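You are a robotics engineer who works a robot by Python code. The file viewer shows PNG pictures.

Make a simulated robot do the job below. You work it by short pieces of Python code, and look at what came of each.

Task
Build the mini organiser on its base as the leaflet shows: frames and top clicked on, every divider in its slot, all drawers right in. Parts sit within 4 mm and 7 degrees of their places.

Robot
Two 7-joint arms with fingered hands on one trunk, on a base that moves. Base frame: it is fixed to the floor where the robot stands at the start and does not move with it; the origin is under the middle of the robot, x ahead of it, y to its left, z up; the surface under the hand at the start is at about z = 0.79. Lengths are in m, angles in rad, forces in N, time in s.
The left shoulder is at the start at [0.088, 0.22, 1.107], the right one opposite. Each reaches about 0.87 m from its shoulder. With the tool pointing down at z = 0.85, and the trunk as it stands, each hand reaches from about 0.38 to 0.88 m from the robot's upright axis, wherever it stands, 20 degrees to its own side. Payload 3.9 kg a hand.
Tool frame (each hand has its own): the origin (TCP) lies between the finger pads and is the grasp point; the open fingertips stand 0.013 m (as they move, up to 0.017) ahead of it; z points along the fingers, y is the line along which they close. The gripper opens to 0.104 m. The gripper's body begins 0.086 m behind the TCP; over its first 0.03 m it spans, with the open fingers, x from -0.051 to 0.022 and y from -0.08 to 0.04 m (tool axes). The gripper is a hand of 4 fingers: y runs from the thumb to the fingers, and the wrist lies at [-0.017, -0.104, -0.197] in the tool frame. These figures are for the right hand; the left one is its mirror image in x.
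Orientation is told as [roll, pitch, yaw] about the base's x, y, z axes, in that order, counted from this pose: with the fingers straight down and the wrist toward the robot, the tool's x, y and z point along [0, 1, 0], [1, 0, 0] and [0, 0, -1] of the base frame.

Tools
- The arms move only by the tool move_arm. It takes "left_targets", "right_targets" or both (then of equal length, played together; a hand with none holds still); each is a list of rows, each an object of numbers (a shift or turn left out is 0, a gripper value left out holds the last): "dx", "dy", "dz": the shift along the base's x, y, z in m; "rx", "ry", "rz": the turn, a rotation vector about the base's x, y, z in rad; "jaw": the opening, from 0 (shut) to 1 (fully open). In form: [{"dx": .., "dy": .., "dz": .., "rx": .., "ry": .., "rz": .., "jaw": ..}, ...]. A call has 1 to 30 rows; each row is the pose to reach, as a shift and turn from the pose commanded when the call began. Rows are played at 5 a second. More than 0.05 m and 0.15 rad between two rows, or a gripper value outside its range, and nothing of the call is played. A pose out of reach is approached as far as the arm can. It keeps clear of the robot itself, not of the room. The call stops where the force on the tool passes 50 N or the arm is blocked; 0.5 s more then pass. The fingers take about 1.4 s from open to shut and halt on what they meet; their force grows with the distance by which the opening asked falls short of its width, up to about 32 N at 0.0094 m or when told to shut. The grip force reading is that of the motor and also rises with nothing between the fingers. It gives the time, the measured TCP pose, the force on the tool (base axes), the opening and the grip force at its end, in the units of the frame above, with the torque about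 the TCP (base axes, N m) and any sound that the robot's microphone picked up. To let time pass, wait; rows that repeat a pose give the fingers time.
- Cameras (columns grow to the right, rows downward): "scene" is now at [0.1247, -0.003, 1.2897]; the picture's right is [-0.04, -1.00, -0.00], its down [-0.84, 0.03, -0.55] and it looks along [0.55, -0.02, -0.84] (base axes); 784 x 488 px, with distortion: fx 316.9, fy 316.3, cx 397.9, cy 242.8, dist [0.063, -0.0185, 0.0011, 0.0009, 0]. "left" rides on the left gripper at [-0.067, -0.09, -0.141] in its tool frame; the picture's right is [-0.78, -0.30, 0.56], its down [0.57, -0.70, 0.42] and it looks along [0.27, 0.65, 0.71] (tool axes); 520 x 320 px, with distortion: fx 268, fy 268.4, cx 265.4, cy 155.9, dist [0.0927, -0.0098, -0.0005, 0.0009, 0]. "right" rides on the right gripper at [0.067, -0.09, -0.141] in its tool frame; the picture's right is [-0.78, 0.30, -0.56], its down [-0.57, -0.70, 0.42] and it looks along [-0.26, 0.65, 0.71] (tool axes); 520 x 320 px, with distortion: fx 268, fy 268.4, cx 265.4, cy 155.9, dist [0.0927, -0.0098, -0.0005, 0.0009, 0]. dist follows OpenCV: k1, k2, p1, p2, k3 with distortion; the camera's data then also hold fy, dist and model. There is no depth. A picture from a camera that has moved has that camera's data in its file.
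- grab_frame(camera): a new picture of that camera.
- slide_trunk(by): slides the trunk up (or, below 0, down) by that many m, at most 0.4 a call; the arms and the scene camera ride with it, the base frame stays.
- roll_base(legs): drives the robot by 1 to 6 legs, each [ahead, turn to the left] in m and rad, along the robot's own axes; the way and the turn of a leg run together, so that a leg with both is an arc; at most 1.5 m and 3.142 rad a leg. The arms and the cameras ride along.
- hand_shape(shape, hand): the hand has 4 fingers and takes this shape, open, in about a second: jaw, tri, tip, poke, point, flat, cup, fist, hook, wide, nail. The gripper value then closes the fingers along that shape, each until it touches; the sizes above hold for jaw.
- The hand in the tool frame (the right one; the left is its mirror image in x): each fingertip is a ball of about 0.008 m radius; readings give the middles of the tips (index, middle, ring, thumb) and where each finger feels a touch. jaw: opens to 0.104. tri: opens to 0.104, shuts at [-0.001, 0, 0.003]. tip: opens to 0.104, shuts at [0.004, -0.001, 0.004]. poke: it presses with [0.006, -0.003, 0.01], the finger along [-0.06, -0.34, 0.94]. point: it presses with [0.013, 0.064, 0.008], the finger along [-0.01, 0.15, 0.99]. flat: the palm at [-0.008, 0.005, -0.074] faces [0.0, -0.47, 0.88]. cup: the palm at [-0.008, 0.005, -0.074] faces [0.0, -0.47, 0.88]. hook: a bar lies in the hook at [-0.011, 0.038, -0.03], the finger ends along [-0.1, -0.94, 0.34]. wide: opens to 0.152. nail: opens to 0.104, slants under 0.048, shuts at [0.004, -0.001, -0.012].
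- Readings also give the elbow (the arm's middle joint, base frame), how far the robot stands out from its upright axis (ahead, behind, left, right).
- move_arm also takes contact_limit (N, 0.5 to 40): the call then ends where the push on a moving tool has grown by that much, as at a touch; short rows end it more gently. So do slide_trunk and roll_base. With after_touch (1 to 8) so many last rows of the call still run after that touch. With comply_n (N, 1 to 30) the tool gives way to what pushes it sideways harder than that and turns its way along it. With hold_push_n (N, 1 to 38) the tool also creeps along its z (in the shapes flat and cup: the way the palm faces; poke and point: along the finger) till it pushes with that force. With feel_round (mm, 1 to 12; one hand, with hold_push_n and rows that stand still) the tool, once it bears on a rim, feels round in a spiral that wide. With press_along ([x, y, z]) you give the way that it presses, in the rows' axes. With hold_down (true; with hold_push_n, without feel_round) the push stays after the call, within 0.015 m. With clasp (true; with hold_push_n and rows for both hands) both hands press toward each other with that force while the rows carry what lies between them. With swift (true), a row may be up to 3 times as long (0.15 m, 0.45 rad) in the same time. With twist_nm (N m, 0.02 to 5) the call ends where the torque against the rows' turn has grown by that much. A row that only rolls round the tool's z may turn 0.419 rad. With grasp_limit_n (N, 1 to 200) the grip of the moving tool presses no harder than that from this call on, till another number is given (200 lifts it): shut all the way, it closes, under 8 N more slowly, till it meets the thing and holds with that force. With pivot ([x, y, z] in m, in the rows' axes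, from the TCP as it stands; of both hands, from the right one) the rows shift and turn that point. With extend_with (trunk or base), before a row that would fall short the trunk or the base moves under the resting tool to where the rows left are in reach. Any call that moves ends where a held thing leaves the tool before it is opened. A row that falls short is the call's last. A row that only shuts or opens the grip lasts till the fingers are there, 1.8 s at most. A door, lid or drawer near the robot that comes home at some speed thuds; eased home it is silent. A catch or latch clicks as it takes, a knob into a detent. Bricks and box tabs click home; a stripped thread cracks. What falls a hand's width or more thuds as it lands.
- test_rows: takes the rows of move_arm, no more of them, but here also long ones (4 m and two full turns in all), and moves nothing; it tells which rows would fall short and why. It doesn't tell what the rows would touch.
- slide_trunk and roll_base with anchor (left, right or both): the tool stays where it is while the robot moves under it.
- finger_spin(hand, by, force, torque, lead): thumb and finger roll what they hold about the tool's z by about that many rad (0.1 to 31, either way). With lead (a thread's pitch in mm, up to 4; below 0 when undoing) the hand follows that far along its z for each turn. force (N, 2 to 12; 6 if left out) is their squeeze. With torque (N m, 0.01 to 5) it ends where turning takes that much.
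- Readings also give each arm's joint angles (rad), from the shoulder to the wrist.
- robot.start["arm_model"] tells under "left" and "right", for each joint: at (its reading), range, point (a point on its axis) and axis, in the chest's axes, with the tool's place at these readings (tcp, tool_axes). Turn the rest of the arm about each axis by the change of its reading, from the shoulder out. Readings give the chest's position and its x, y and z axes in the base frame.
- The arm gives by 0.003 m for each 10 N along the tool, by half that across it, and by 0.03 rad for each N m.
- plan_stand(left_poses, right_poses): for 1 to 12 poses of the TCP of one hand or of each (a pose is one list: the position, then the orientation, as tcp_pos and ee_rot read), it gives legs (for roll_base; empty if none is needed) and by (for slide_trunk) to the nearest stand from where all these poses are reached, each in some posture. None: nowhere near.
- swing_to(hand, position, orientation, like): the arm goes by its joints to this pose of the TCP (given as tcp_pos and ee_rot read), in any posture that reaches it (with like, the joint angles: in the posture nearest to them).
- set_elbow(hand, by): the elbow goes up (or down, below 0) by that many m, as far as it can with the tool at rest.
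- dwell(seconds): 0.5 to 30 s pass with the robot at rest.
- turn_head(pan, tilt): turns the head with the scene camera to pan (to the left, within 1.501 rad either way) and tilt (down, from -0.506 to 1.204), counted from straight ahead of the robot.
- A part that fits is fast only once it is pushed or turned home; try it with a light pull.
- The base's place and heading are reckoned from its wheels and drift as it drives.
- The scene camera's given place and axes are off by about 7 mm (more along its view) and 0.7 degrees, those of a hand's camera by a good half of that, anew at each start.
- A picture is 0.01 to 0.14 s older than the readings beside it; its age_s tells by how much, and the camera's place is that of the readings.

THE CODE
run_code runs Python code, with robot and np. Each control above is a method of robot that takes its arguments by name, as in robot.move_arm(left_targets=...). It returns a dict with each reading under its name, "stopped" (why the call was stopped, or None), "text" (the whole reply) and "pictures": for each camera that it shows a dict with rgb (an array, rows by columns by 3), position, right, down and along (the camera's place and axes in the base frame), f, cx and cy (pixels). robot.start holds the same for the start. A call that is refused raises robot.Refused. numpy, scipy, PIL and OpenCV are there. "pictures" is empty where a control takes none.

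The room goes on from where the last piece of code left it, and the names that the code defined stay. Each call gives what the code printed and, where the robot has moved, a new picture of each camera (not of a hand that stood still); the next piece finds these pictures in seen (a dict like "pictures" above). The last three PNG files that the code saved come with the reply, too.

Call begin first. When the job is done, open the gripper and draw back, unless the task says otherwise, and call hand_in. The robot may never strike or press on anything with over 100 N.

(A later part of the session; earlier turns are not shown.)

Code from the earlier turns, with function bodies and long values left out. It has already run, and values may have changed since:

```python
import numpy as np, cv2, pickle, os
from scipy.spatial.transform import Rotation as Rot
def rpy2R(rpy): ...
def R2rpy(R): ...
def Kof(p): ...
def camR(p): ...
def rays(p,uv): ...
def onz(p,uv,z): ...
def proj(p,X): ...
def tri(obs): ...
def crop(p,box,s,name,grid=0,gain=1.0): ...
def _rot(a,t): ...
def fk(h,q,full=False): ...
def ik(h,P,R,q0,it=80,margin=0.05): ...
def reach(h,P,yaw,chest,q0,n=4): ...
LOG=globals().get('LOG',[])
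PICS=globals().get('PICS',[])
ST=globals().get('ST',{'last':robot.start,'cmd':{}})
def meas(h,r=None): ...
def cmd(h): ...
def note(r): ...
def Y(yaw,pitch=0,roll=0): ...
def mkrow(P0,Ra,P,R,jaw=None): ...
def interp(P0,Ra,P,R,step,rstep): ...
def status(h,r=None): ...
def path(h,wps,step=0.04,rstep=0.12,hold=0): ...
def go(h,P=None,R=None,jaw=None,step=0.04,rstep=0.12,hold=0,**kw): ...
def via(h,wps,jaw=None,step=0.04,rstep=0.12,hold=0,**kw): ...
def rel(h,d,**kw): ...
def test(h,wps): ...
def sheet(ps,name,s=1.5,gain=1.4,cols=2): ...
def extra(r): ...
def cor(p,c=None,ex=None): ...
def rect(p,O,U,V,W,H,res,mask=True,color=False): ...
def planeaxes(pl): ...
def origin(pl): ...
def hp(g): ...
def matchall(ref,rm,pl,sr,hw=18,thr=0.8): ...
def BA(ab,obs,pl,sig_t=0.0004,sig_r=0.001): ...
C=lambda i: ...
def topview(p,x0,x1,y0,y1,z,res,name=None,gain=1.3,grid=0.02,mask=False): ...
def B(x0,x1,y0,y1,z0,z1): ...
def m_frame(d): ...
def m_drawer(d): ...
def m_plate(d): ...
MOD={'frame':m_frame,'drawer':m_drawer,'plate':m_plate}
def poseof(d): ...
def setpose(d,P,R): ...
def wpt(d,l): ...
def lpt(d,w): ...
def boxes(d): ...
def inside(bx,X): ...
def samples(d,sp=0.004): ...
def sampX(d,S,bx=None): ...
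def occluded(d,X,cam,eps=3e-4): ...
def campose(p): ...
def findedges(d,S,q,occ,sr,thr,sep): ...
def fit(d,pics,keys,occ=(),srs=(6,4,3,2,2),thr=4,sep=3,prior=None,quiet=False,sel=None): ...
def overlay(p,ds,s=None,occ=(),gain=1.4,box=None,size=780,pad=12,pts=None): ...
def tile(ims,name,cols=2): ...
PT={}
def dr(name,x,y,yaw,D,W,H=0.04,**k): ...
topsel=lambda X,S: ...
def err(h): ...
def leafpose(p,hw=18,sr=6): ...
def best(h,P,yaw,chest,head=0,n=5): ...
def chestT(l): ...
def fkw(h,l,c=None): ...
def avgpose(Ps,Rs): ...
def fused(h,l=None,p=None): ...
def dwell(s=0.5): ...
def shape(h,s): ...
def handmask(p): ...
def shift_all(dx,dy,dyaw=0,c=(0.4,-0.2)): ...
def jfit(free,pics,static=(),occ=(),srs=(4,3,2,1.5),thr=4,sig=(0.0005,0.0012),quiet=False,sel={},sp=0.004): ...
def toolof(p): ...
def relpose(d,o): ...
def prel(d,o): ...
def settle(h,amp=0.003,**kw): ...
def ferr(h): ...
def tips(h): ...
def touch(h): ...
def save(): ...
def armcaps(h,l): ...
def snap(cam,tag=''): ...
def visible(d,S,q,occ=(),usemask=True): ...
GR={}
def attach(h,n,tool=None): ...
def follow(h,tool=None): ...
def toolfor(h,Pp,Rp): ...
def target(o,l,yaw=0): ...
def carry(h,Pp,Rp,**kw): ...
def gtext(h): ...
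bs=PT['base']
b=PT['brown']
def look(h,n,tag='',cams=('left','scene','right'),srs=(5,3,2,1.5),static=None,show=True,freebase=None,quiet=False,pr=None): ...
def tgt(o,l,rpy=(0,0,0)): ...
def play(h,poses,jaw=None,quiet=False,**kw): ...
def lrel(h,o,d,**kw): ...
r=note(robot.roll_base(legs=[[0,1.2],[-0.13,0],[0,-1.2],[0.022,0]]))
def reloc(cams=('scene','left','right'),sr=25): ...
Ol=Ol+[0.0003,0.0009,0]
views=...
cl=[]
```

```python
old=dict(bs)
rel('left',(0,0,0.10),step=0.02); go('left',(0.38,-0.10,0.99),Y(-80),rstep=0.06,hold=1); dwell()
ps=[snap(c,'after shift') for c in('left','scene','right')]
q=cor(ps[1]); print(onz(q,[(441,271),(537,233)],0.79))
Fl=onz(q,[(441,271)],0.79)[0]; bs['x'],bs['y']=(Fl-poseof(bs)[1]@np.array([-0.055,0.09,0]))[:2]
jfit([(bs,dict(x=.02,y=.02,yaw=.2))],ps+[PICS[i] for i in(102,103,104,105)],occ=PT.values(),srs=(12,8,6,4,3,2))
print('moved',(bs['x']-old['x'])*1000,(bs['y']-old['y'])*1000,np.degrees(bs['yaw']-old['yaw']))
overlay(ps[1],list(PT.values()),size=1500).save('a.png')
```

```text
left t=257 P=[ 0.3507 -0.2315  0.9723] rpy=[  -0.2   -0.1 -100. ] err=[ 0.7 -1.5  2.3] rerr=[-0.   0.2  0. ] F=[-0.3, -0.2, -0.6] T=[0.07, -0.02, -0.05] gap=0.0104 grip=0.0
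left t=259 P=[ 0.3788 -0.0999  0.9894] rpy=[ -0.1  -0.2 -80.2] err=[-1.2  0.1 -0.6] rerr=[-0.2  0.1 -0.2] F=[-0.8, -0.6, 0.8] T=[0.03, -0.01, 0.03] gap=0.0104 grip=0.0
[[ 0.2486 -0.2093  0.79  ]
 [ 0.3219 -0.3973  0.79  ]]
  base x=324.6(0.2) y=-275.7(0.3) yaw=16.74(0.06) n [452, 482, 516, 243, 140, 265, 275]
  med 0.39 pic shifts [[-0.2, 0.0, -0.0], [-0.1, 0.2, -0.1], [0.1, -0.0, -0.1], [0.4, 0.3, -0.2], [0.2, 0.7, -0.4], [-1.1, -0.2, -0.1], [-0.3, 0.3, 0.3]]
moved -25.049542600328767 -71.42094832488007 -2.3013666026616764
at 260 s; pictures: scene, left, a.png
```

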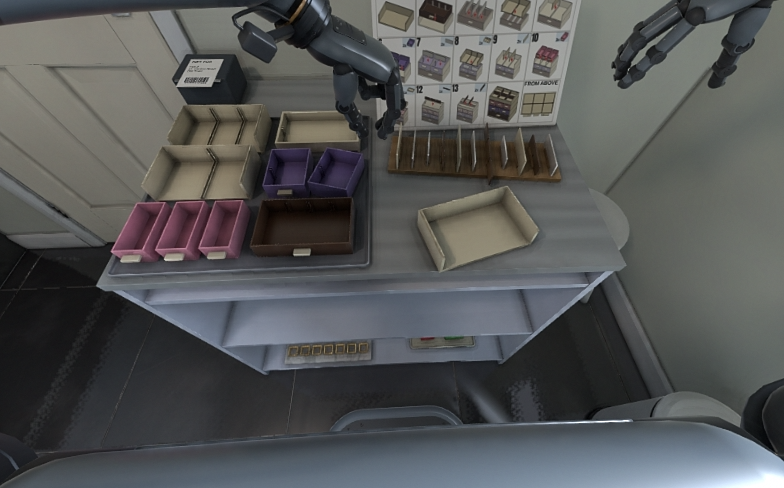

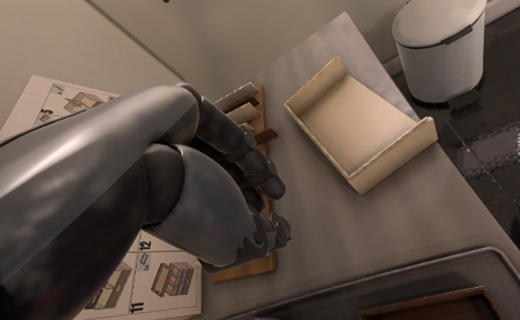

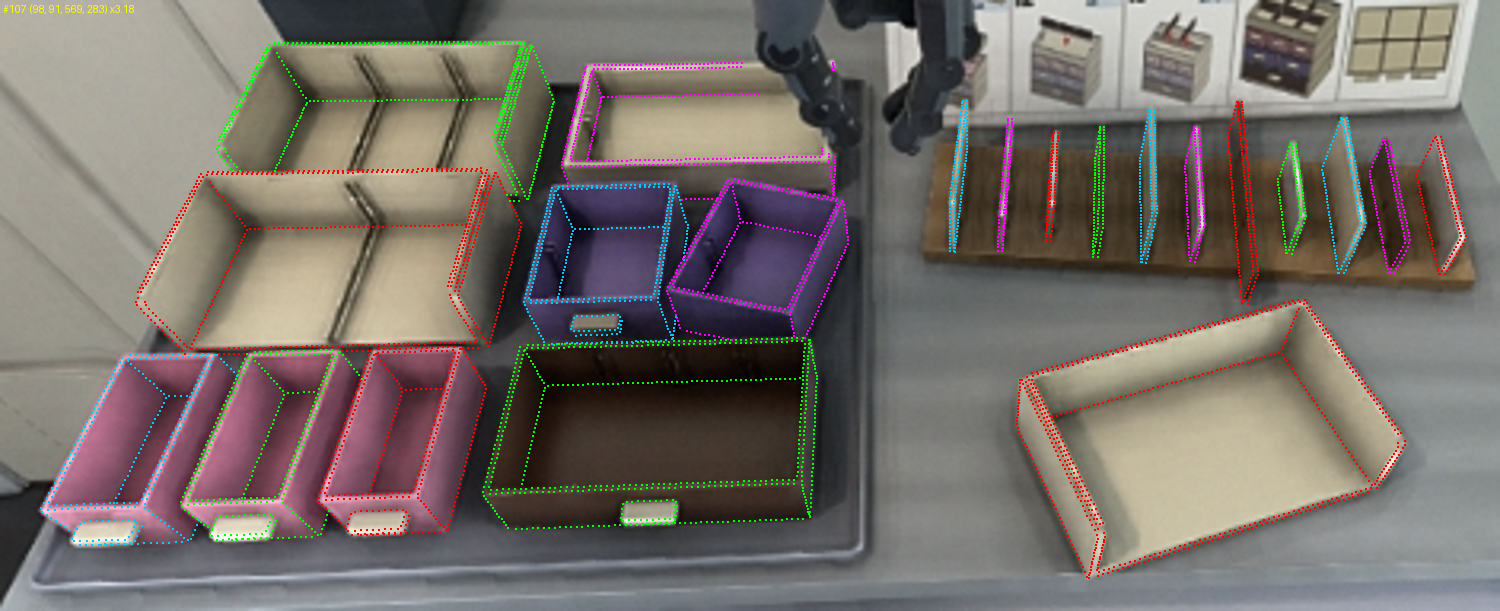

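```python
shape('left','jaw'); rel('left',(0,0,0),jaw=0.25,quiet=True)
go('right',(0.40,-0.46,0.95),Y(85),rstep=0.06)
Pg=wpt(bs,(0.0525,-0.004,0.0505-0.014))+[0,0,0.003]; Rg=Y(np.degrees(bs['yaw']))
print(test('left',[(Pg+[0,0,0.16],Rg),(Pg,Rg)]))
go('left',Pg+[0,0,0.16],Rg,rstep=0.06); go('left',Pg+[0,0,0.035],Rg,step=0.02); settle('left',0.002); dwell(); print(ferr('left'))
ps=[snap(c,'base pinch') for c in('left','scene','right')]
jfit([(bs,['x','y','yaw'])],ps,occ=PT.values()); print(lpt(bs,tips('left')))
tile([overlay(p,[bs],occ=PT.values(),size=520,pts=tips('left')) for p in ps],'a.png',3)
```

```text
right t=265 P=[ 0.4007 -0.4599  0.9499] rpy=[ 0.2  0.1 85. ] err=[ 0.7  0.1 -0.1] rerr=[-0.   0.2  0. ] F=[-0.2, 0.3, 0.2] T=[-0.01, -0.02, -0.01] gap=0.1039 grip=0.1
every row is in reach
left fingertips at the last pose, as now bent (base frame): [[0.398, -0.267, 0.825], [0.394, -0.248, 0.825], [0.388, -0.229, 0.829], [0.356, -0.271, 0.826]]
left t=271 P=[ 0.3772 -0.2639  0.9888] rpy=[-0.1  0.2 16.6] err=[1.1 0.5 0.1] rerr=[-0.1  0.1 -0.2] F=[-0.1, -0.6, -0.2] T=[0.05, -0.03, -0.01] gap=0.0263 grip=0.0
left t=273 P=[ 0.3753 -0.2651  0.8629] rpy=[-0.1  0.2 16.5] err=[-0.8 -0.7 -0.8] rerr=[-0.2  0.1 -0.2] F=[0.3, 0.1, 0.0] T=[-0.01, 0.03, 0.03] gap=0.0263 grip=0.0
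[ 1.15 -0.26 -0.59 -0.15  0.12 -0.22]
  base x=325.3(0.4) y=-275.6(0.4) yaw=16.94(0.13) n [152, 393, 392]
  med 0.33 pic shifts [[0.1, -0.0, 0.0], [0.0, 0.1, -0.0], [0.1, -0.1, -0.0]]
[[ 0.0737 -0.0143  0.0701]
 [ 0.0736  0.0065  0.0706]
 [ 0.074   0.0263  0.0733]
 [ 0.0308 -0.0045  0.0707]]
at 276 s; pictures: scene, right, left, a.png
```

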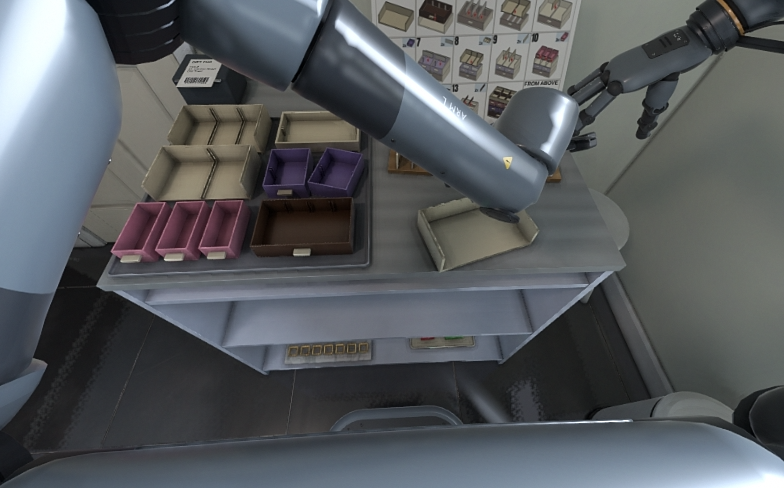

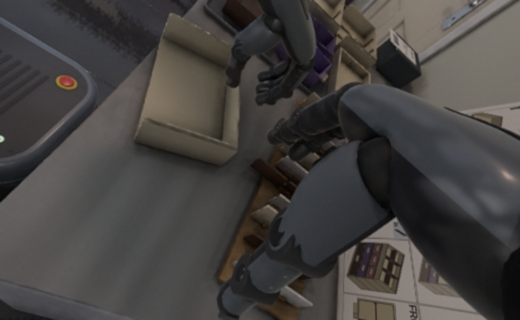

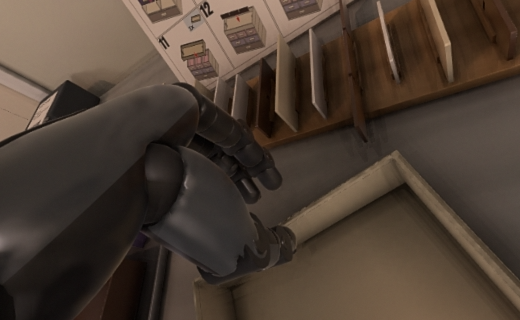

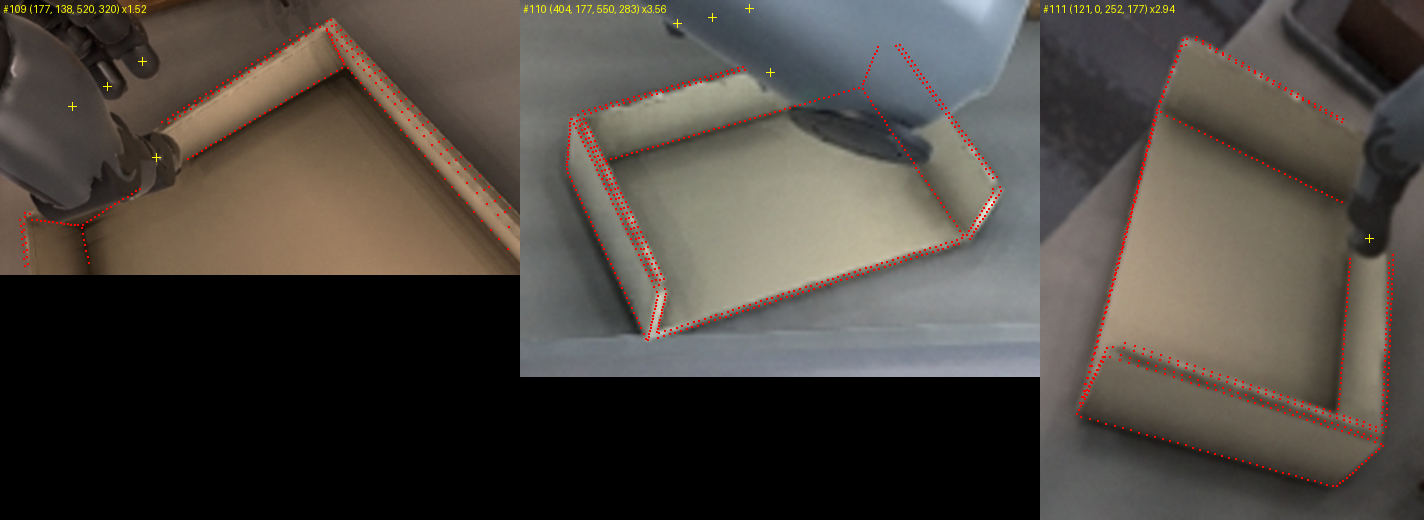

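```python
go('left',Pg,Rg,step=0.005,contact_limit=3,hold=1)
rel('left',(0,0,0),jaw=0.06,hold=1,quiet=True)
rel('left',(0,0,0),jaw=0,hold=3,grasp_limit_n=30); print(gtext('left'))
attach('left','base')
rel('left',(0,0,0.018),step=0.003,hold=1); dwell(1.0); print(status('left'),gtext('left'))
follow('left'); ps=[snap(c,'base lifted') for c in('left','scene','right')]
jfit([(bs,['x','y','z','yaw','roll','pitch'])],ps,occ=PT.values(),srs=(10,8,5,3,2))
tile([overlay(p,[bs],occ=PT.values(),size=520,pts=tips('left')) for p in ps],'a.png',3)
```

```text
left t=278 P=[ 0.3791 -0.2652  0.8283] rpy=[-0.1  0.2 16.5] err=[ 3.  -0.8 -0.4] rerr=[-0.2  0.1 -0.2] F=[0.0, -0.6, 0.0] T=[0.03, 0.04, 0.01] gap=0.0263 grip=0.0
left t=280 P=[ 0.3787 -0.2651  0.8281] rpy=[-0.2  0.1 16.4] err=[ 2.6 -0.7 -0.6] rerr=[-0.3  0.  -0.4] F=[0.5, 0.2, -0.1] T=[-0.04, -0.08, -0.03] gap=0.0044 grip=30.3
left_finger_gap: 0.0044 | left_grip_force: 30.3 | left_fingertips: [[-0.0065, 0.0077, 0.0032], [0.0112, 0.0081, 0.0038], [0.0302, 0.0076, 0.0001], [0.0001, -0.0075, 0.0014]] | left_touch: [[-0.0082, 0.0028, 0.0023], [0.0108, 0.0019, 0.0028], [0.0298, 0.0008, -0.001], [-0.0001, -0.0012, 0.0012]]
left t=282 P=[ 0.3777 -0.2659  0.8458] rpy=[-0.2 -0.1 16.6] err=[ 1.6 -1.5 -0.9] rerr=[-0.1 -0.1 -0.2] F=[-1.0, -0.6, -1.8] T=[0.03, -0.08, -0.01] gap=0.0042 grip=30.0
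left t=283 P=[ 0.3777 -0.2659  0.8454] rpy=[-0.2 -0.1 16.6] err=[ 1.6 -1.5 -1.3] rerr=[-0.1 -0.1 -0.2] F=[-0.1, -0.4, -1.7] T=[-0.01, -0.11, 0.02] gap=0.0034 grip=30.3 left_finger_gap: 0.0034 | left_grip_force: 30.3 | left_fingertips: [[-0.0065, 0.0077, 0.0032], [0.0112, 0.0071, 0.0026], [0.0298, 0.0051, -0.0007], [-0.0001, -0.0082, 0.0022]] | left_touch: [[-0.0086, 0.0032, 0.0047], [0.0112, 0.0019, 0.0035], [0.03, 0.0002, -0.0004], [0.0002, -0.0027, 0.0013]]
  base x=329.9(0.5) y=-277.4(0.4) z=801.2(0.5) yaw=20.68(0.11) roll=1.82(0.21) pitch=-7.24(0.35) n [176, 347, 404]
  med 0.36 pic shifts [[-0.1, -0.3, -0.0], [0.0, 0.2, -0.0], [-0.1, -0.0, 0.1]]
at 283 s; pictures: scene, left, a.png
```

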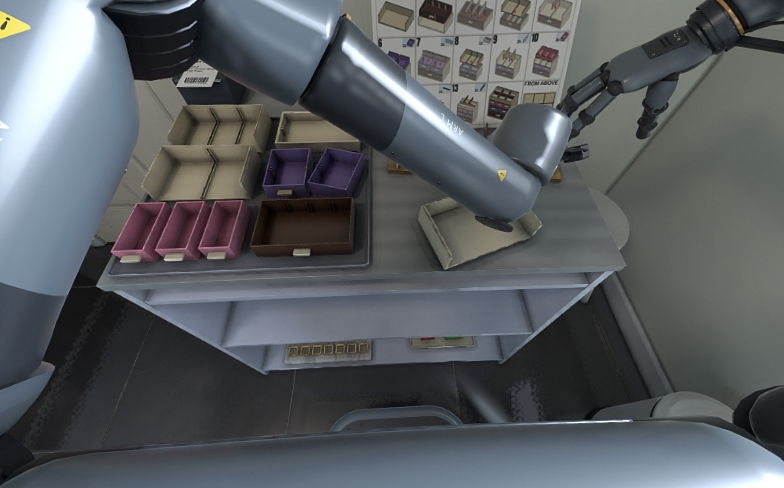

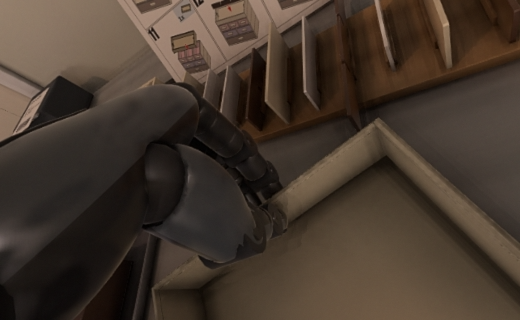

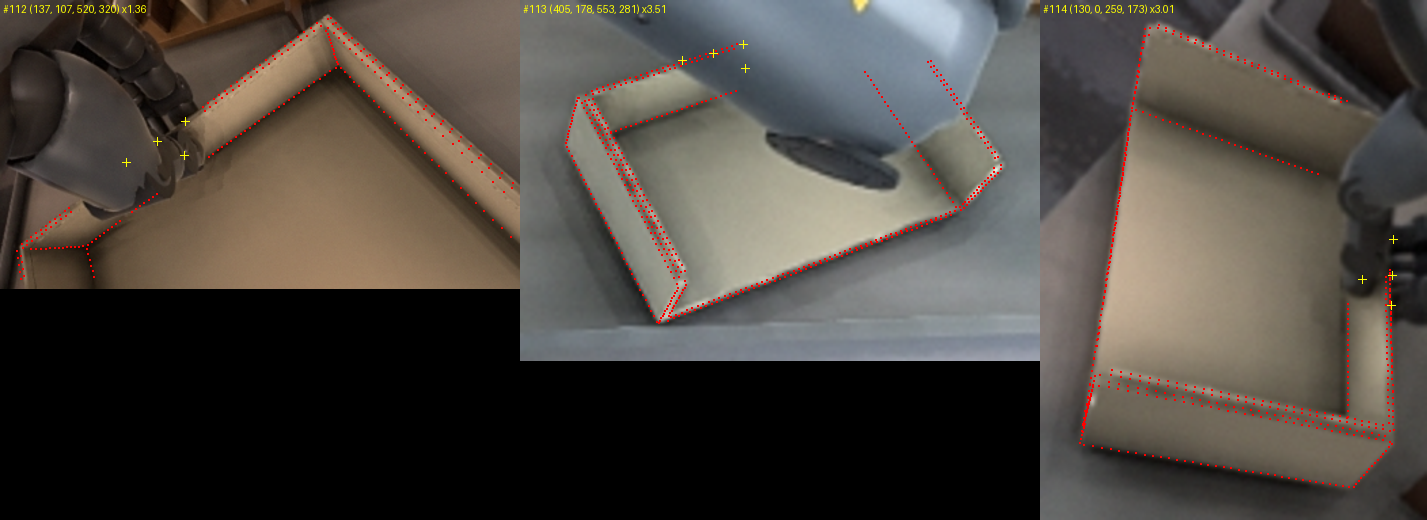

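```python
helper9=r'''
def m_frame(d):
    D,W,H,t,f,tg=d['D']/2,d['W']/2,d['H'],d['t'],d['f'],d['tg']; ti=d.get('ti',0.0018)/2; c=t/2; s=d.get('sk',0)
    b=[B(-D,D-t,-W+t,W-t,s,f),B(-D,D,W-t,W,0,H),B(-D,D,-W,-W+t,0,H),B(D-t,D,-W+t,W-t,0,H)]
    b+=[B(-D+0.004,D-c+ti,W-c-ti,W-c+ti,H,H+tg),B(-D+0.004,D-c+ti,-W+c-ti,-W+c+ti,H,H+tg),B(D-c-ti,D-c+ti,-W+c+ti,W-c-ti,H,H+tg)]
    for k in d.get('slots',()):
        for sg in(-1,1):
            y0=k*d['sp']+sg*d['gap']/2; y1=y0+sg*d['rw']
            b+=[B(-D,D-t,y0,y1,f,f+d['fh']),B(D-t-d['rd'],D-t,y0,y1,f+d['fh'],d['rh'])]
    return b
def m_drawer(d):
    D,W,H,t,f=d['D']/2,d['W']/2,d['H'],d['t'],d['f']
    b=[B(-D+t,D-t,-W+t,W-t,0,f),B(-D,D,W-t,W,0,H),B(-D,D,-W,-W+t,0,H),B(D-t,D,-W+t,W-t,0,H),B(-D,-D+t,-W+t,W-t,0,H)]
    if d.get('hw',0)>0: b.append(B(-D-d['hl'],-D,-d['hw']/2,d['hw']/2,d['hz']-d['ht'],d['hz']))
    for k in d.get('slots',()):
        for sg in(-1,1):
            y0=k*d['sp']+sg*d['gap']/2; y1=y0+sg*d['rw']
            b+=[B(D-t-d['rd'],D-t,y0,y1,f,d['rh']),B(-D+t,-D+t+d['rd'],y0,y1,f,d['rh'])]
    if 'xs' in d:
        for sg in(-1,1):
            x0=d['xs']+sg*d['gap']/2; x1=x0+sg*d['rw']
            b+=[B(x0,x1,W-t-d['rd'],W-t,f,d['rh']),B(x0,x1,-W+t,-W+t+d['rd'],f,d['rh'])]
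    return b
MOD.update(frame=m_frame,drawer=m_drawer)
GAM=[1.0]
def lin(p): return [cv2.GaussianBlur((255*(p['rgb'][...,c]/255.)**GAM[0]).astype(np.float32),(0,0),0.5) for c in range(3)]
'''
open('/workdir/h9.py','w').write(helper9); exec(helper9)
attach('left','base',toolof(ps[0])); held=dict(bs)
crop(PICS[100],(400,150,520,270),10,'a.png',grid=10,gain=2.2)
crop(PICS[98],(420,50,520,230),7,'b.png',grid=10,gain=2.2)
tile([crop(PICS[15],(440,150,520,215),9,None,grid=10,gain=1.6),crop(PICS[16],(375,85,415,120),16,None,grid=10,gain=1.6),crop(PICS[17],(370,130,425,170),13,None,grid=10,gain=2),crop(PICS[22],(400,200,470,260),10,None,grid=10,gain=1.6)],'c.png')
```

```text
at 283 s; pictures: a.png, b.png, c.png
```

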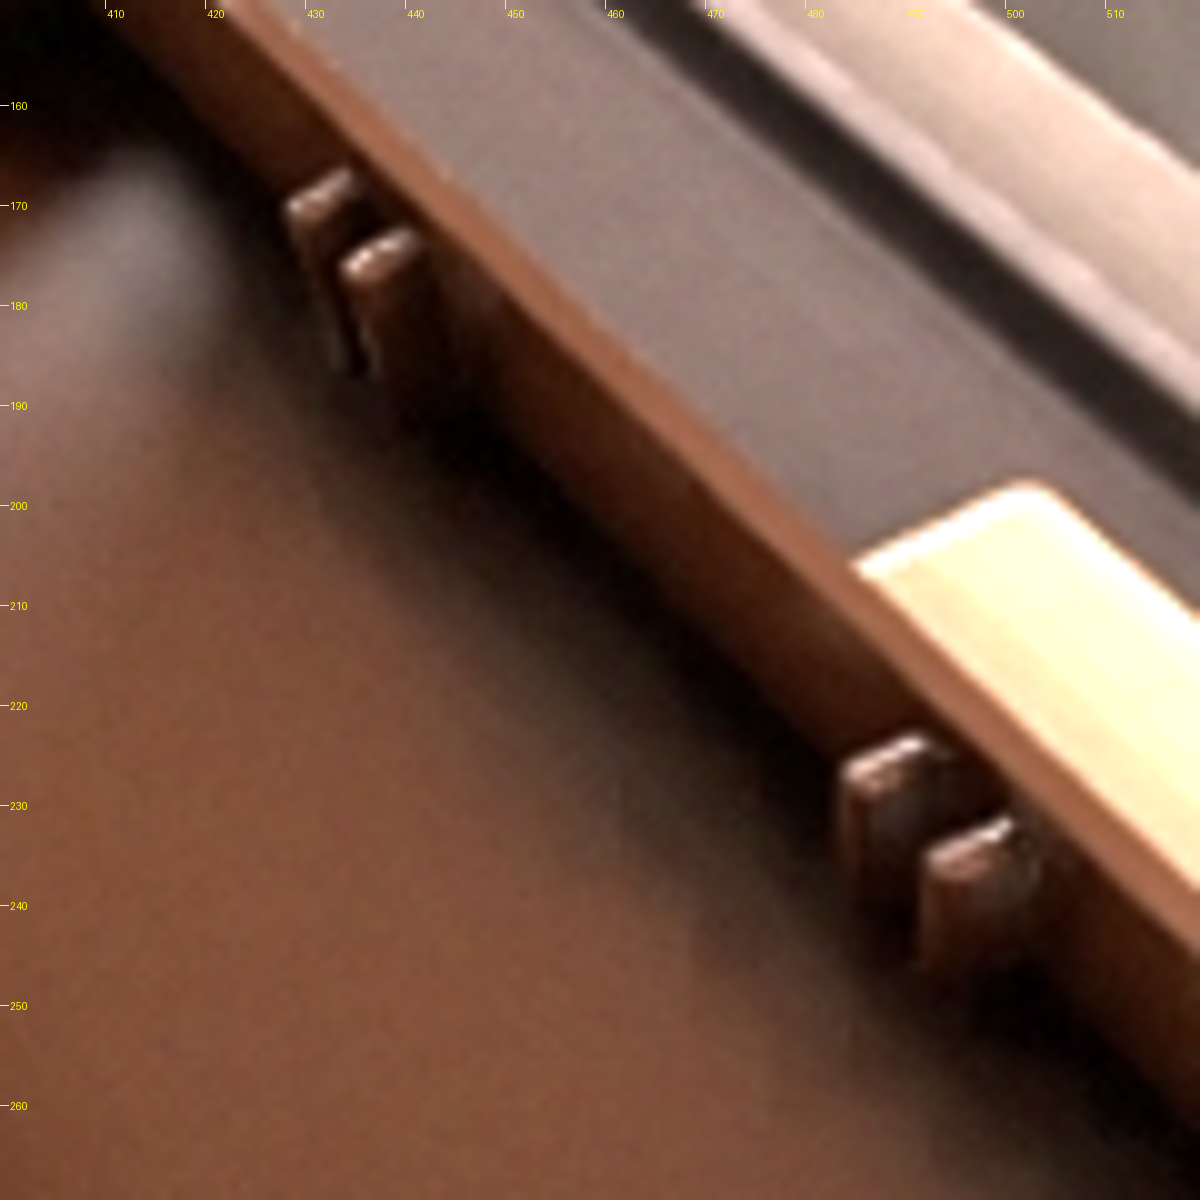

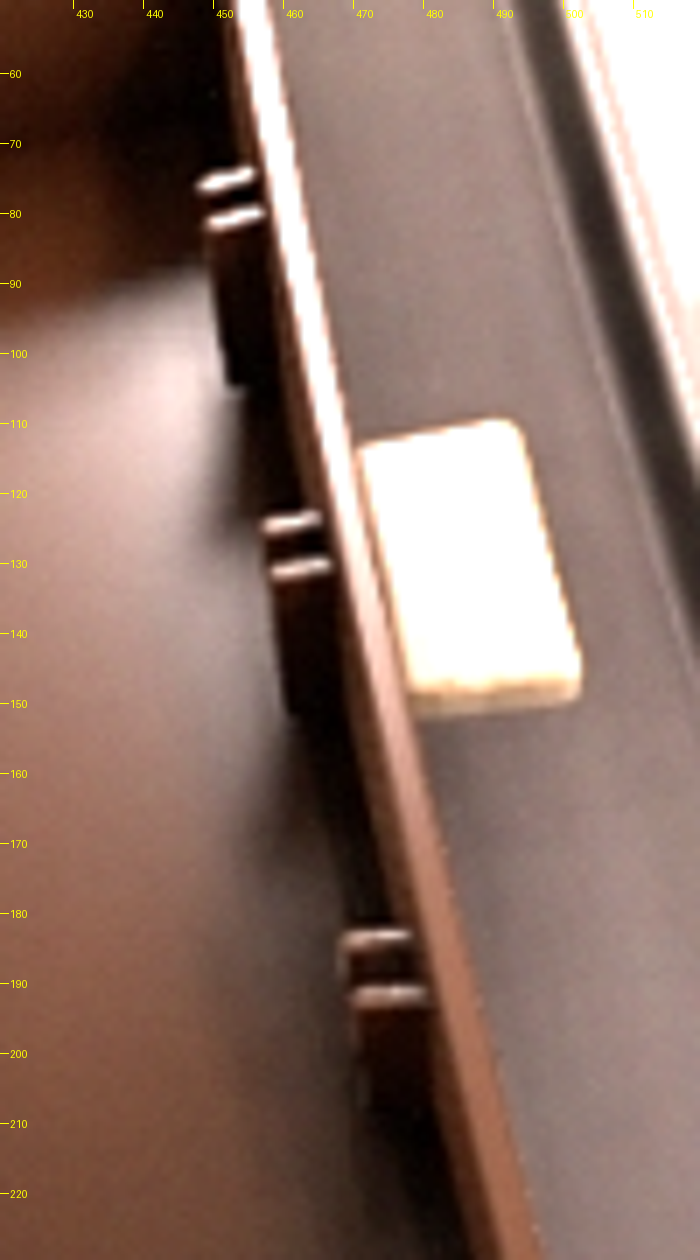

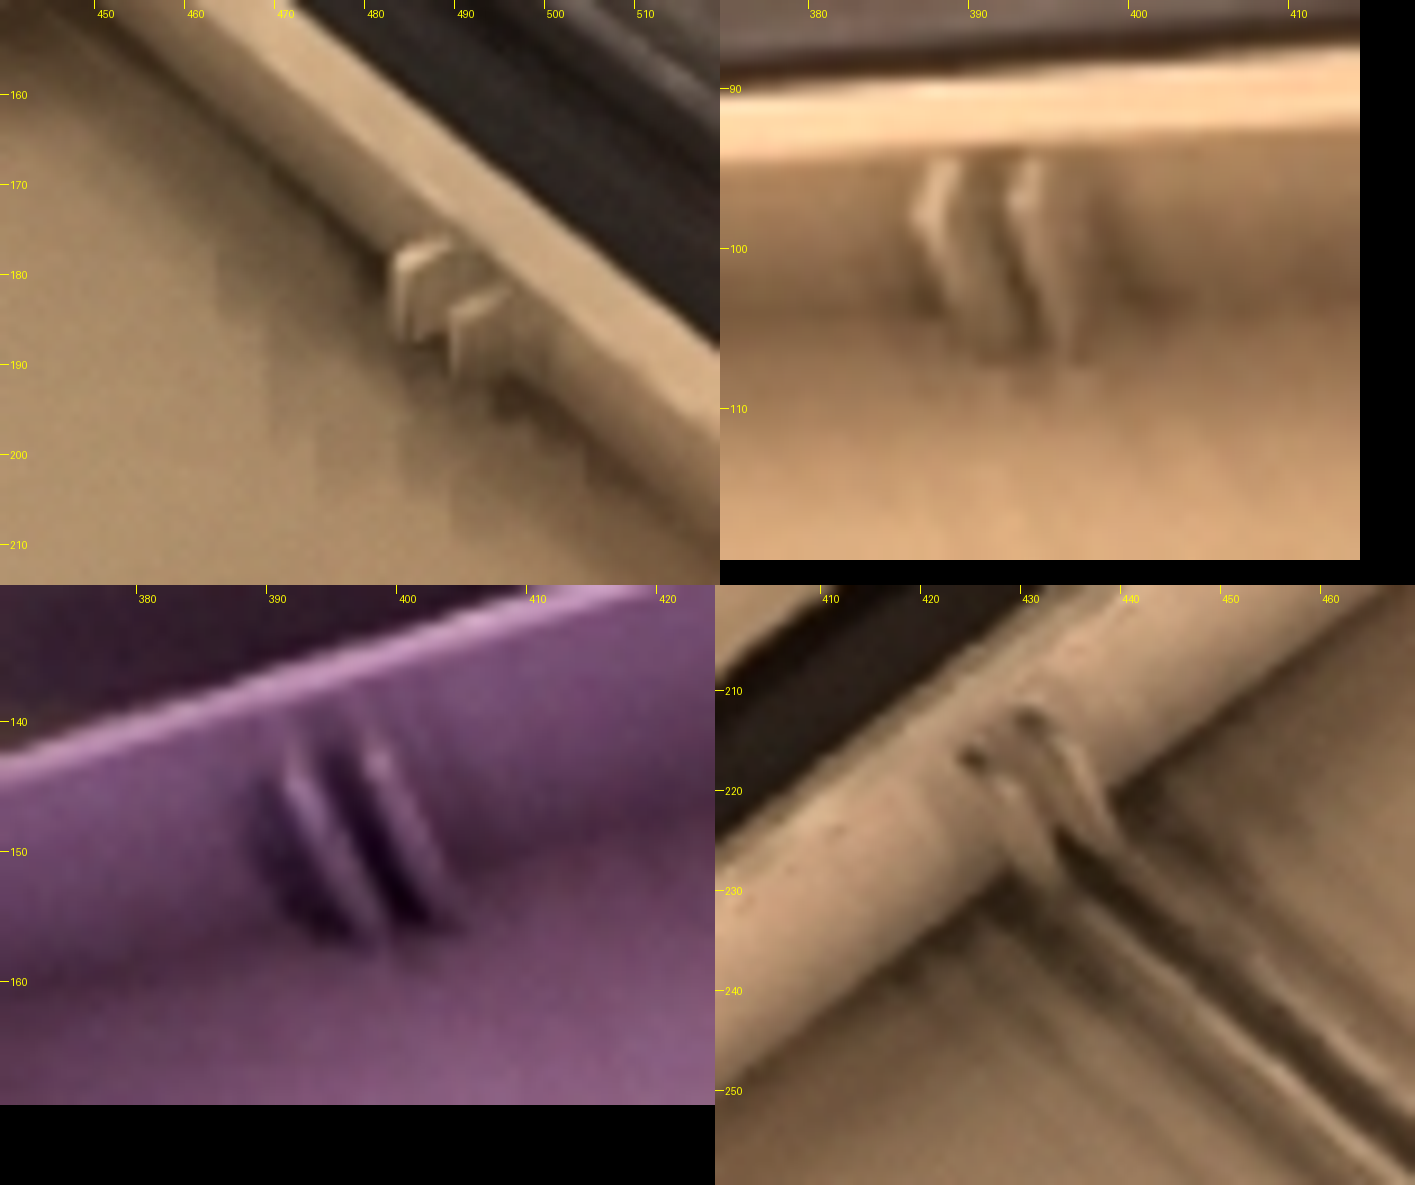

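```python
src=open('/workdir/h7.py').read(); i0=src.index('def jfit'); i1=src.index('def toolof')
jsrc=src[i0:i1].replace("gs=[[cv2.GaussianBlur(p['rgb'][...,c].astype(np.float32),(0,0),0.5) for c in range(3)] for p in pics]","gs=[lin(p) for p in pics]"); exec(jsrc); open('/workdir/h10.py','w').write(jsrc)
for g in(1.0,2.0):
    GAM[0]=g
    b2=dict(b); b1=dict(old,t=0.005)
    pp=[PICS[i] for i in(98,99,100,101,96,92,93)]
    jfit([(b2,['x','y','z','yaw','D','W','H','t','f','hw','hl','hz']),(b1,['x','y','z','yaw','D','W','H','t','f','tg'])],pp,occ=[PT[n] for n in PT if n not in('base','brown')],srs=(3,2,1.5),thr=4 if g==1 else 2)
    b3=dict(b1,x=0.3246,y=-0.2757,yaw=np.radians(16.74))
    jfit([(b3,['x','y','z','yaw','D','W','H','t','f','tg'])],[PICS[i] for i in(102,103,104,105,106,107,108,109,111)],srs=(3,2,1.5),thr=4 if g==1 else 2)
for a_,c_ in [((487.5,224.8),(460.7,123.7)),((496,233.7),(462,130.3)),((431,168.8),(451.5,74.8)),((436.7,174.3),(452.7,80.2))]:
    X,e=tri([(C(100),a_),(C(98),c_)]); print(lpt(b2,X)*1000,e)
print(lpt(b2,onz(C(98),[(472.5,183.2),(474.3,191),(460.7,123.7),(462,130.3),(451.5,74.8),(452.7,80.2)],X[2]))*1000)
tile([overlay(PICS[i],[b3],size=760) for i in(104,105,102,111)],'a.png')
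```

```text
brown x=340.5(0.3) y=31.4(0.3) z=790.8(1.0) yaw=-0.03(0.08) D=102.4(0.3) W=167.8(0.5) H=39.1(1.0) t=2.2(0.1) f=4.5(1.5) hw=27.9(0.7) hl=12.4(0.3) hz=26.7(1.1) n [359, 121, 142, 0, 208, 329, 420]
  base x=349.8(0.3) y=-204.7(0.6) z=789.7(0.7) yaw=18.93(0.08) D=110.4(0.3) W=179.8(0.5) H=46.3(0.4) t=5.6(0.2) f=6.7(0.6) tg=3.6(0.3) n [122, 0, 566, 552, 598, 248, 640]
  med 0.35 pic shifts [[-0.2, -0.1, 0.6], [0.1, -0.2, -0.1], [0.2, -0.4, -0.1], [-0.1, -0.3, -0.0], [-0.0, 0.0, 0.1], [-0.0, 0.5, -0.4], [-0.5, 0.1, 0.1]]
  base x=324.7(0.2) y=-275.8(0.2) z=789.6(0.6) yaw=16.71(0.06) D=110.1(0.2) W=179.7(0.3) H=46.2(0.5) t=4.7(0.1) f=6.9(0.6) tg=4.4(0.3) n [297, 195, 363, 315, 541, 638, 598, 230, 447]
  med 0.34 pic shifts [[0.0, 0.2, -0.0], [0.3, 0.2, -0.1], [-0.4, -0.1, 0.1], [-0.3, 0.2, 0.1], [-0.0, -0.1, 0.0], [-0.1, 0.1, -0.1], [0.1, 0.0, 0.1], [0.0, 0.2, -0.1], [-0.1, -0.1, -0.0]]
  brown x=340.1(0.3) y=31.4(0.3) z=791.8(1.4) yaw=-0.13(0.11) D=102.5(0.5) W=166.7(0.6) H=38.6(1.4) t=1.7(0.1) f=3.4(4.8) hw=27.2(0.8) hl=12.4(0.3) hz=26.7(1.6) n [305, 91, 143, 0, 170, 265, 379]
  base x=349.9(0.3) y=-205.0(0.6) z=789.3(0.8) yaw=18.96(0.08) D=110.2(0.3) W=179.5(0.6) H=45.9(0.6) t=5.1(0.2) f=6.4(0.8) tg=4.2(0.3) n [127, 0, 571, 560, 572, 252, 619]
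  med 0.39 pic shifts [[0.1, -0.2, 0.1], [-0.0, -0.0, 0.0], [-0.1, -0.1, 0.2], [-0.2, -0.3, -0.0], [-0.1, -0.0, 0.2], [0.2, 0.3, -0.3], [-0.4, 0.1, 0.0]]
  base x=324.9(0.2) y=-276.0(0.2) z=789.2(0.8) yaw=16.69(0.07) D=110.1(0.2) W=179.5(0.3) H=46.2(0.6) t=5.0(0.1) f=7.5(0.8) tg=4.8(0.3) n [312, 192, 369, 331, 537, 643, 588, 220, 449]
  med 0.37 pic shifts [[0.1, 0.1, -0.1], [0.1, 0.3, -0.2], [-0.3, -0.1, 0.2], [-0.3, 0.2, 0.2], [-0.1, -0.0, -0.0], [-0.1, 0.0, -0.1], [0.1, 0.0, 0.1], [-0.0, 0.3, -0.0], [-0.1, -0.0, -0.1]]
[-46.6073  -2.6931  33.7998] [0.27, 0.27]
[-46.5209   2.5341  33.92  ] [0.08, 0.08]
[-46.3489 -44.4925  33.9392] [0.1, 0.11]
[-46.5176 -39.6929  33.6257] [0.12, 0.14]
[[-46.3275  39.2848  33.6257]
 [-46.3727  44.1686  33.6257]
 [-46.4836  -2.735   33.6257]
 [-46.4959   2.3825  33.6257]
 [-46.3033 -44.7143  33.6257]
 [-46.4496 -39.6543  33.6257]]
at 283 s; pictures: a.png
```

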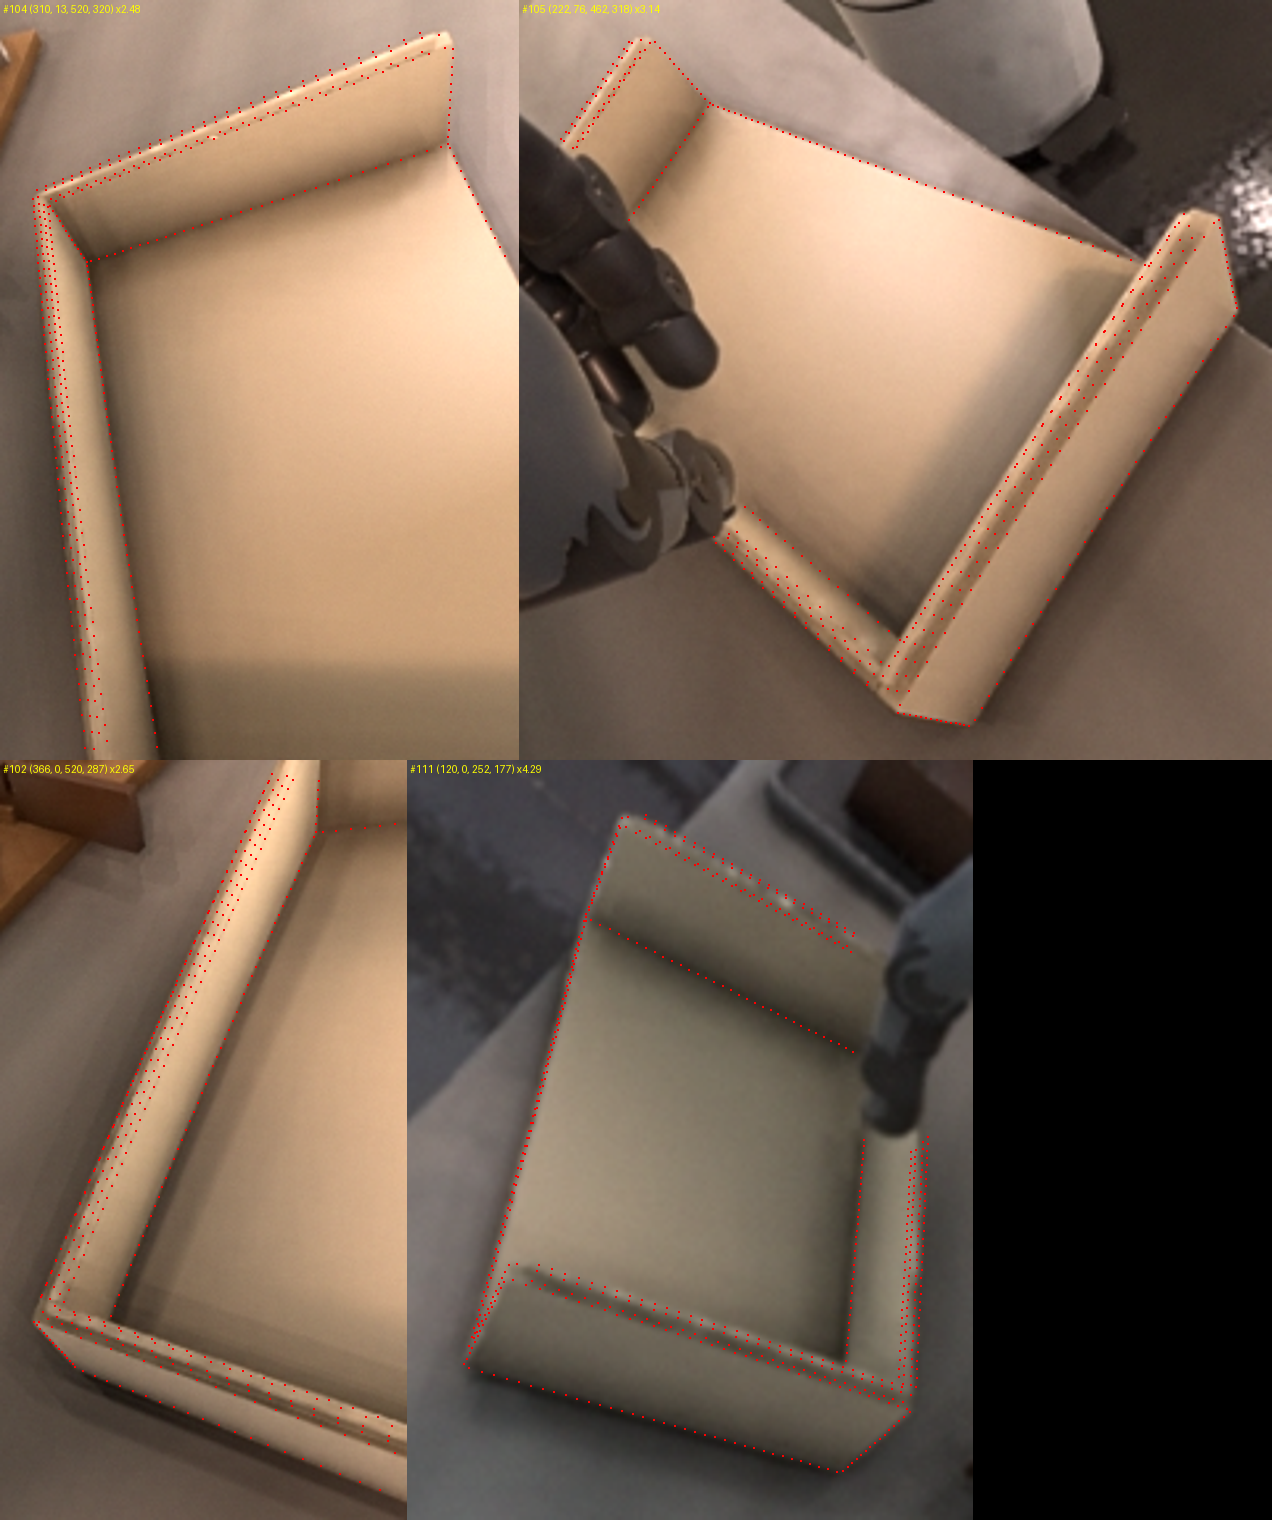

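```python
GAM[0]=1.0
FD=dict(D=0.110,W=0.1797,t=0.005,tg=0.004)
bs.update(FD,H=0.0462,f=0.0065)
for n in('fr2','fr3'): PT[n].update(FD,z=0.7922)
PT['top'].update(D=0.110,W=0.1797,z=0.7922)
for n in ['brown','purA','purB','pink1','pink2','pink3']: PT[n].update(z=0.7922,H=0.0377,t=0.0021,f=0.0025,D=0.1025,hw=0.028,hl=0.012,hz=0.0252)
b.update(W=0.1674,x=0.3405,y=0.0314,yaw=0,slots=(-1,0,1),sp=0.0419,gap=0.0035,rw=0.0015,rd=0.004,rh=0.0335)
others=[PT['brown'],PT['kl'],PT['b2'],PT['w2']]
carry('left',np.array([0.340,-0.240,0.806]),np.eye(3),step=0.008,rstep=0.03,hold=1); dwell(); print(gtext('left'))
def look(h,n,tag='',cams=('left','scene','right'),srs=(5,3,2,1.5),static=None,show=True,quiet=False,pr=None,ref=None,size=520,sel={}):
    follow(h); ps=[snap(c,tag) for c in cams]; st=static if static is not None else [PT['base']]
    jfit([(PT[n],pr or ['x','y','z','yaw','roll','pitch'])],ps,static=st,occ=PT.values(),srs=srs,quiet=quiet,sel=sel)
    attach(h,n,toolof(ps[list(cams).index(h)])); prel(PT[n],ref or st[0])
    if show: tile([overlay(p,[PT[n]]+list(st[:2]),occ=PT.values(),size=size) for p in ps],'a.png',3)
    return ps
W0=dict(name='world',x=0,y=0,z=0,yaw=0)
ps=look('left','base',static=others,ref=W0,show=False)
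dwell(5); ps=look('left','base',static=others,ref=W0); print(gtext('left'))
```

```text
left t=286 P=[ 0.3958 -0.2441  0.8442] rpy=[-2.6  6.9 -4.5] err=[ 2.   0.4 -0.7] rerr=[-0.2 -0.1 -0. ] F=[0.0, 0.6, -2.5] T=[0.0, -0.11, -0.01] gap=0.0033 grip=30.2
left_finger_gap: 0.0033 | left_grip_force: 30.4 | left_fingertips: [[-0.0065, 0.0077, 0.0032], [0.0112, 0.0071, 0.0026], [0.0298, 0.0051, -0.0007], [-0.0001, -0.0082, 0.0022]] | left_touch: [[-0.0075, 0.0035, 0.0047], [0.0114, 0.0015, 0.0028], [0.03, -0.0001, 0.001], [0.0005, -0.0029, 0.0014]]
  base x=342.4(0.4) y=-240.5(0.2) z=806.0(0.4) yaw=-0.44(0.13) roll=-0.64(0.19) pitch=0.05(0.33) n [217, 583, 374]
  med 0.34 pic shifts [[0.4, 0.2, 0.2], [0.0, -0.0, -0.1], [0.2, -0.0, 0.0]]
  base in world: xyz=[ 342.4 -240.5  806. ] rpy=[-0.64  0.05 -0.44]
  base x=342.5(0.4) y=-240.5(0.2) z=805.7(0.4) yaw=-0.92(0.12) roll=-1.17(0.18) pitch=-0.31(0.32) n [221, 591, 382]
  med 0.35 pic shifts [[0.5, 0.2, 0.2], [0.1, -0.1, -0.1], [0.1, -0.0, -0.0]]
  base in world: xyz=[ 342.5 -240.5  805.7] rpy=[-1.17 -0.31 -0.92]
left_finger_gap: 0.0033 | left_grip_force: 30.2 | left_fingertips: [[-0.0069, 0.0072, 0.0035], [0.0106, 0.0078, 0.003], [0.0298, 0.0051, -0.0007], [-0.0001, -0.0082, 0.0022]] | left_touch: [[-0.0081, 0.0033, 0.0041], [0.011, 0.0014, 0.0029], [0.0306, 0.0013, 0.0013], [-0.0003, -0.0035, 0.0005]]
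at 292 s; pictures: scene, left, a.png
```

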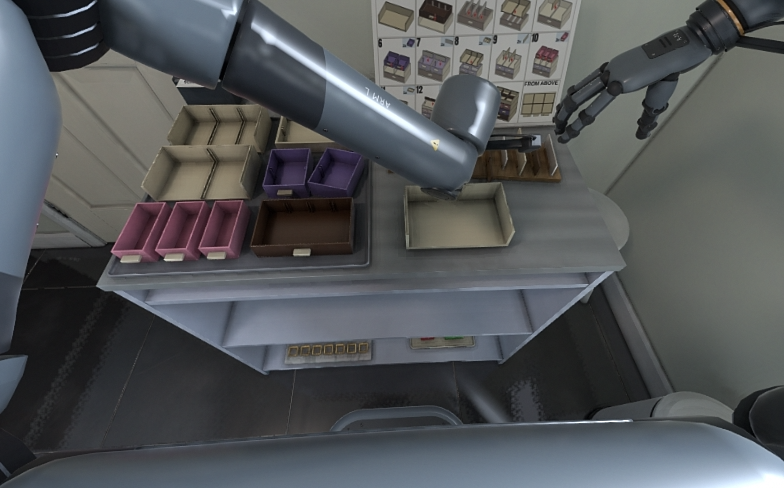

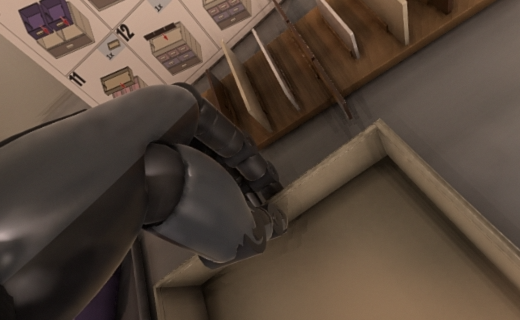

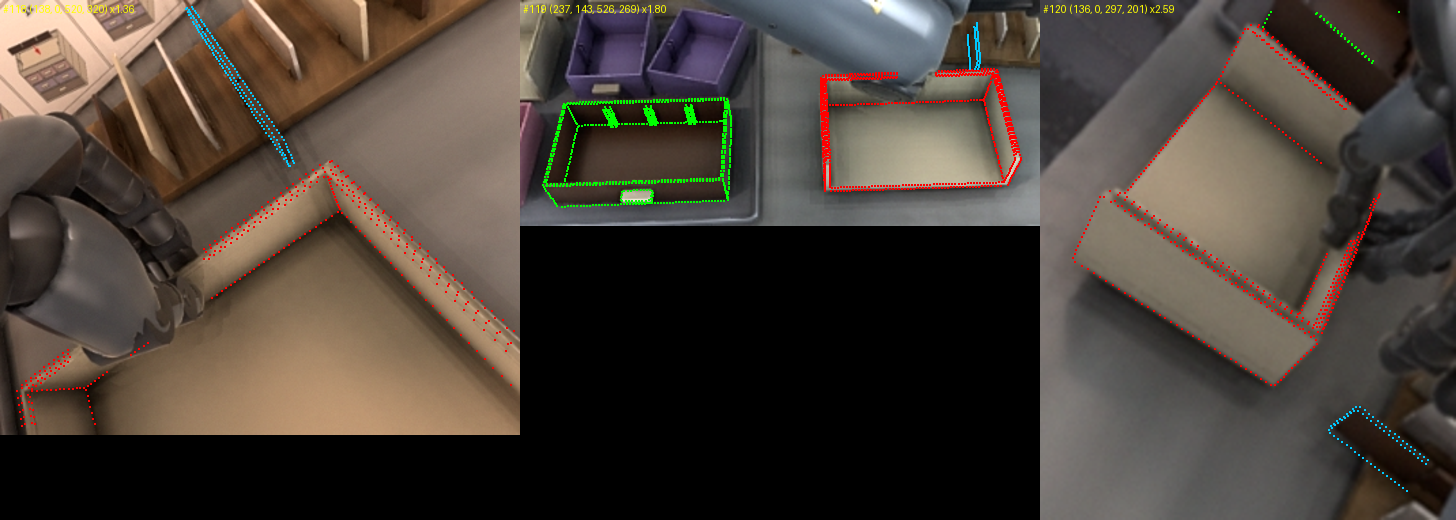

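```python
def truetool(h):
    n,t,Rr=GR[h]; Pp,Rp=poseof(PT[n]); R=Rp@Rr.T; return Pp-R@t,R
def servo(h,Pp,Rp,k=1.0,step=0.0015,rstep=0.01,hold=1,quiet=True,**kw):
    Pn,Rn=truetool(h); Pt,Rt=toolfor(h,Pp,Rp); Pc,Rc=cmd(h)
    eR=Rot.from_rotvec(k*Rot.from_matrix(Rc@Rn.T).as_rotvec()).as_matrix()
    r=go(h,Pt+k*(Pc-Pn),eR@Rt,step=step,rstep=rstep,hold=hold,quiet=quiet,**kw); follow(h); return r
for z in(0.801,0.797,0.794,0.7915):
    servo('left',np.array([0.340,-0.240,z]),np.eye(3)); ps=look('left','base',static=others,ref=W0,show=False,quiet=True,srs=(3,2,1.5)); print('     cmd err',((truetool('left')[0]-cmd('left')[0])*1000).round(1))
servo('left',np.array([0.340,-0.240,0.7875]),np.eye(3),contact_limit=3,quiet=False); ps=look('left','base',static=others,ref=W0,show=False,quiet=True,srs=(3,2,1.5))
rel('left',(0,0,0),jaw=0.25,hold=2); GR.pop('left')
rel('left',(0,0,0.05),step=0.01,hold=1); dwell()
ps=[snap(c,'base placed') for c in('left','scene','right')]
bs.update(z=0.7895,roll=0,pitch=0); jfit([(bs,['x','y','yaw'])],ps,static=others,occ=PT.values()); save()
```

```text
base in world: xyz=[ 339.4 -240.6  799.8] rpy=[-0.23 -0.42 -0.48]
     cmd err [ 0.1 -0.9 -1.1]
  base in world: xyz=[ 338.6 -239.3  797.3] rpy=[ 0.26 -0.01  0.07]
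     cmd err [-1.2 -0.2 -1.1]
  base in world: xyz=[ 341.5 -239.9  794.7] rpy=[ 0.42 -0.17 -0.01]
     cmd err [ 0.  -0.4 -0.1]
  base in world: xyz=[ 339.7 -239.7  791. ] rpy=[-0.42  0.14 -0.01]
     cmd err [-0.2 -0.2 -0.5]
  STOP stopped in row 3 (left hand): the force on the tool changed by as much as was asked; the comman
left t=297 P=[ 0.3933 -0.2438  0.8292] rpy=[-1.5  7.8 -3.3] err=[ 0.7 -0.1  0.1] rerr=[ 0.1 -0.1 -0.3] F=[-0.5, -0.1, -2.2] T=[0.02, -0.11, 0.04] gap=0.0033 grip=30.7
  base in world: xyz=[ 340.3 -240.1  790. ] rpy=[-0.05  0.17  0.06]
left t=298 P=[ 0.3922 -0.2426  0.8279] rpy=[-1.5  8.  -3.3] err=[-0.4  1.1 -1.2] rerr=[ 0.1 -0.  -0.3] F=[0.4, -0.3, 0.6] T=[0.01, -0.01, -0.01] gap=0.0246 grip=0.0
left t=300 P=[ 0.3933 -0.2439  0.8791] rpy=[-1.7  7.8 -3.3] err=[ 0.7 -0.2  0. ] rerr=[-0.  -0.1 -0.3] F=[0.4, 0.4, -0.3] T=[-0.02, -0.01, 0.02] gap=0.0246 grip=0.1
  base x=339.8(0.3) y=-240.4(0.2) yaw=-0.18(0.14) n [301, 629, 448]
  med 0.39 pic shifts [[0.3, -0.1, 0.1], [0.0, 0.0, -0.1], [0.0, 0.2, -0.0]]
at 301 s; pictures: scene, left
```

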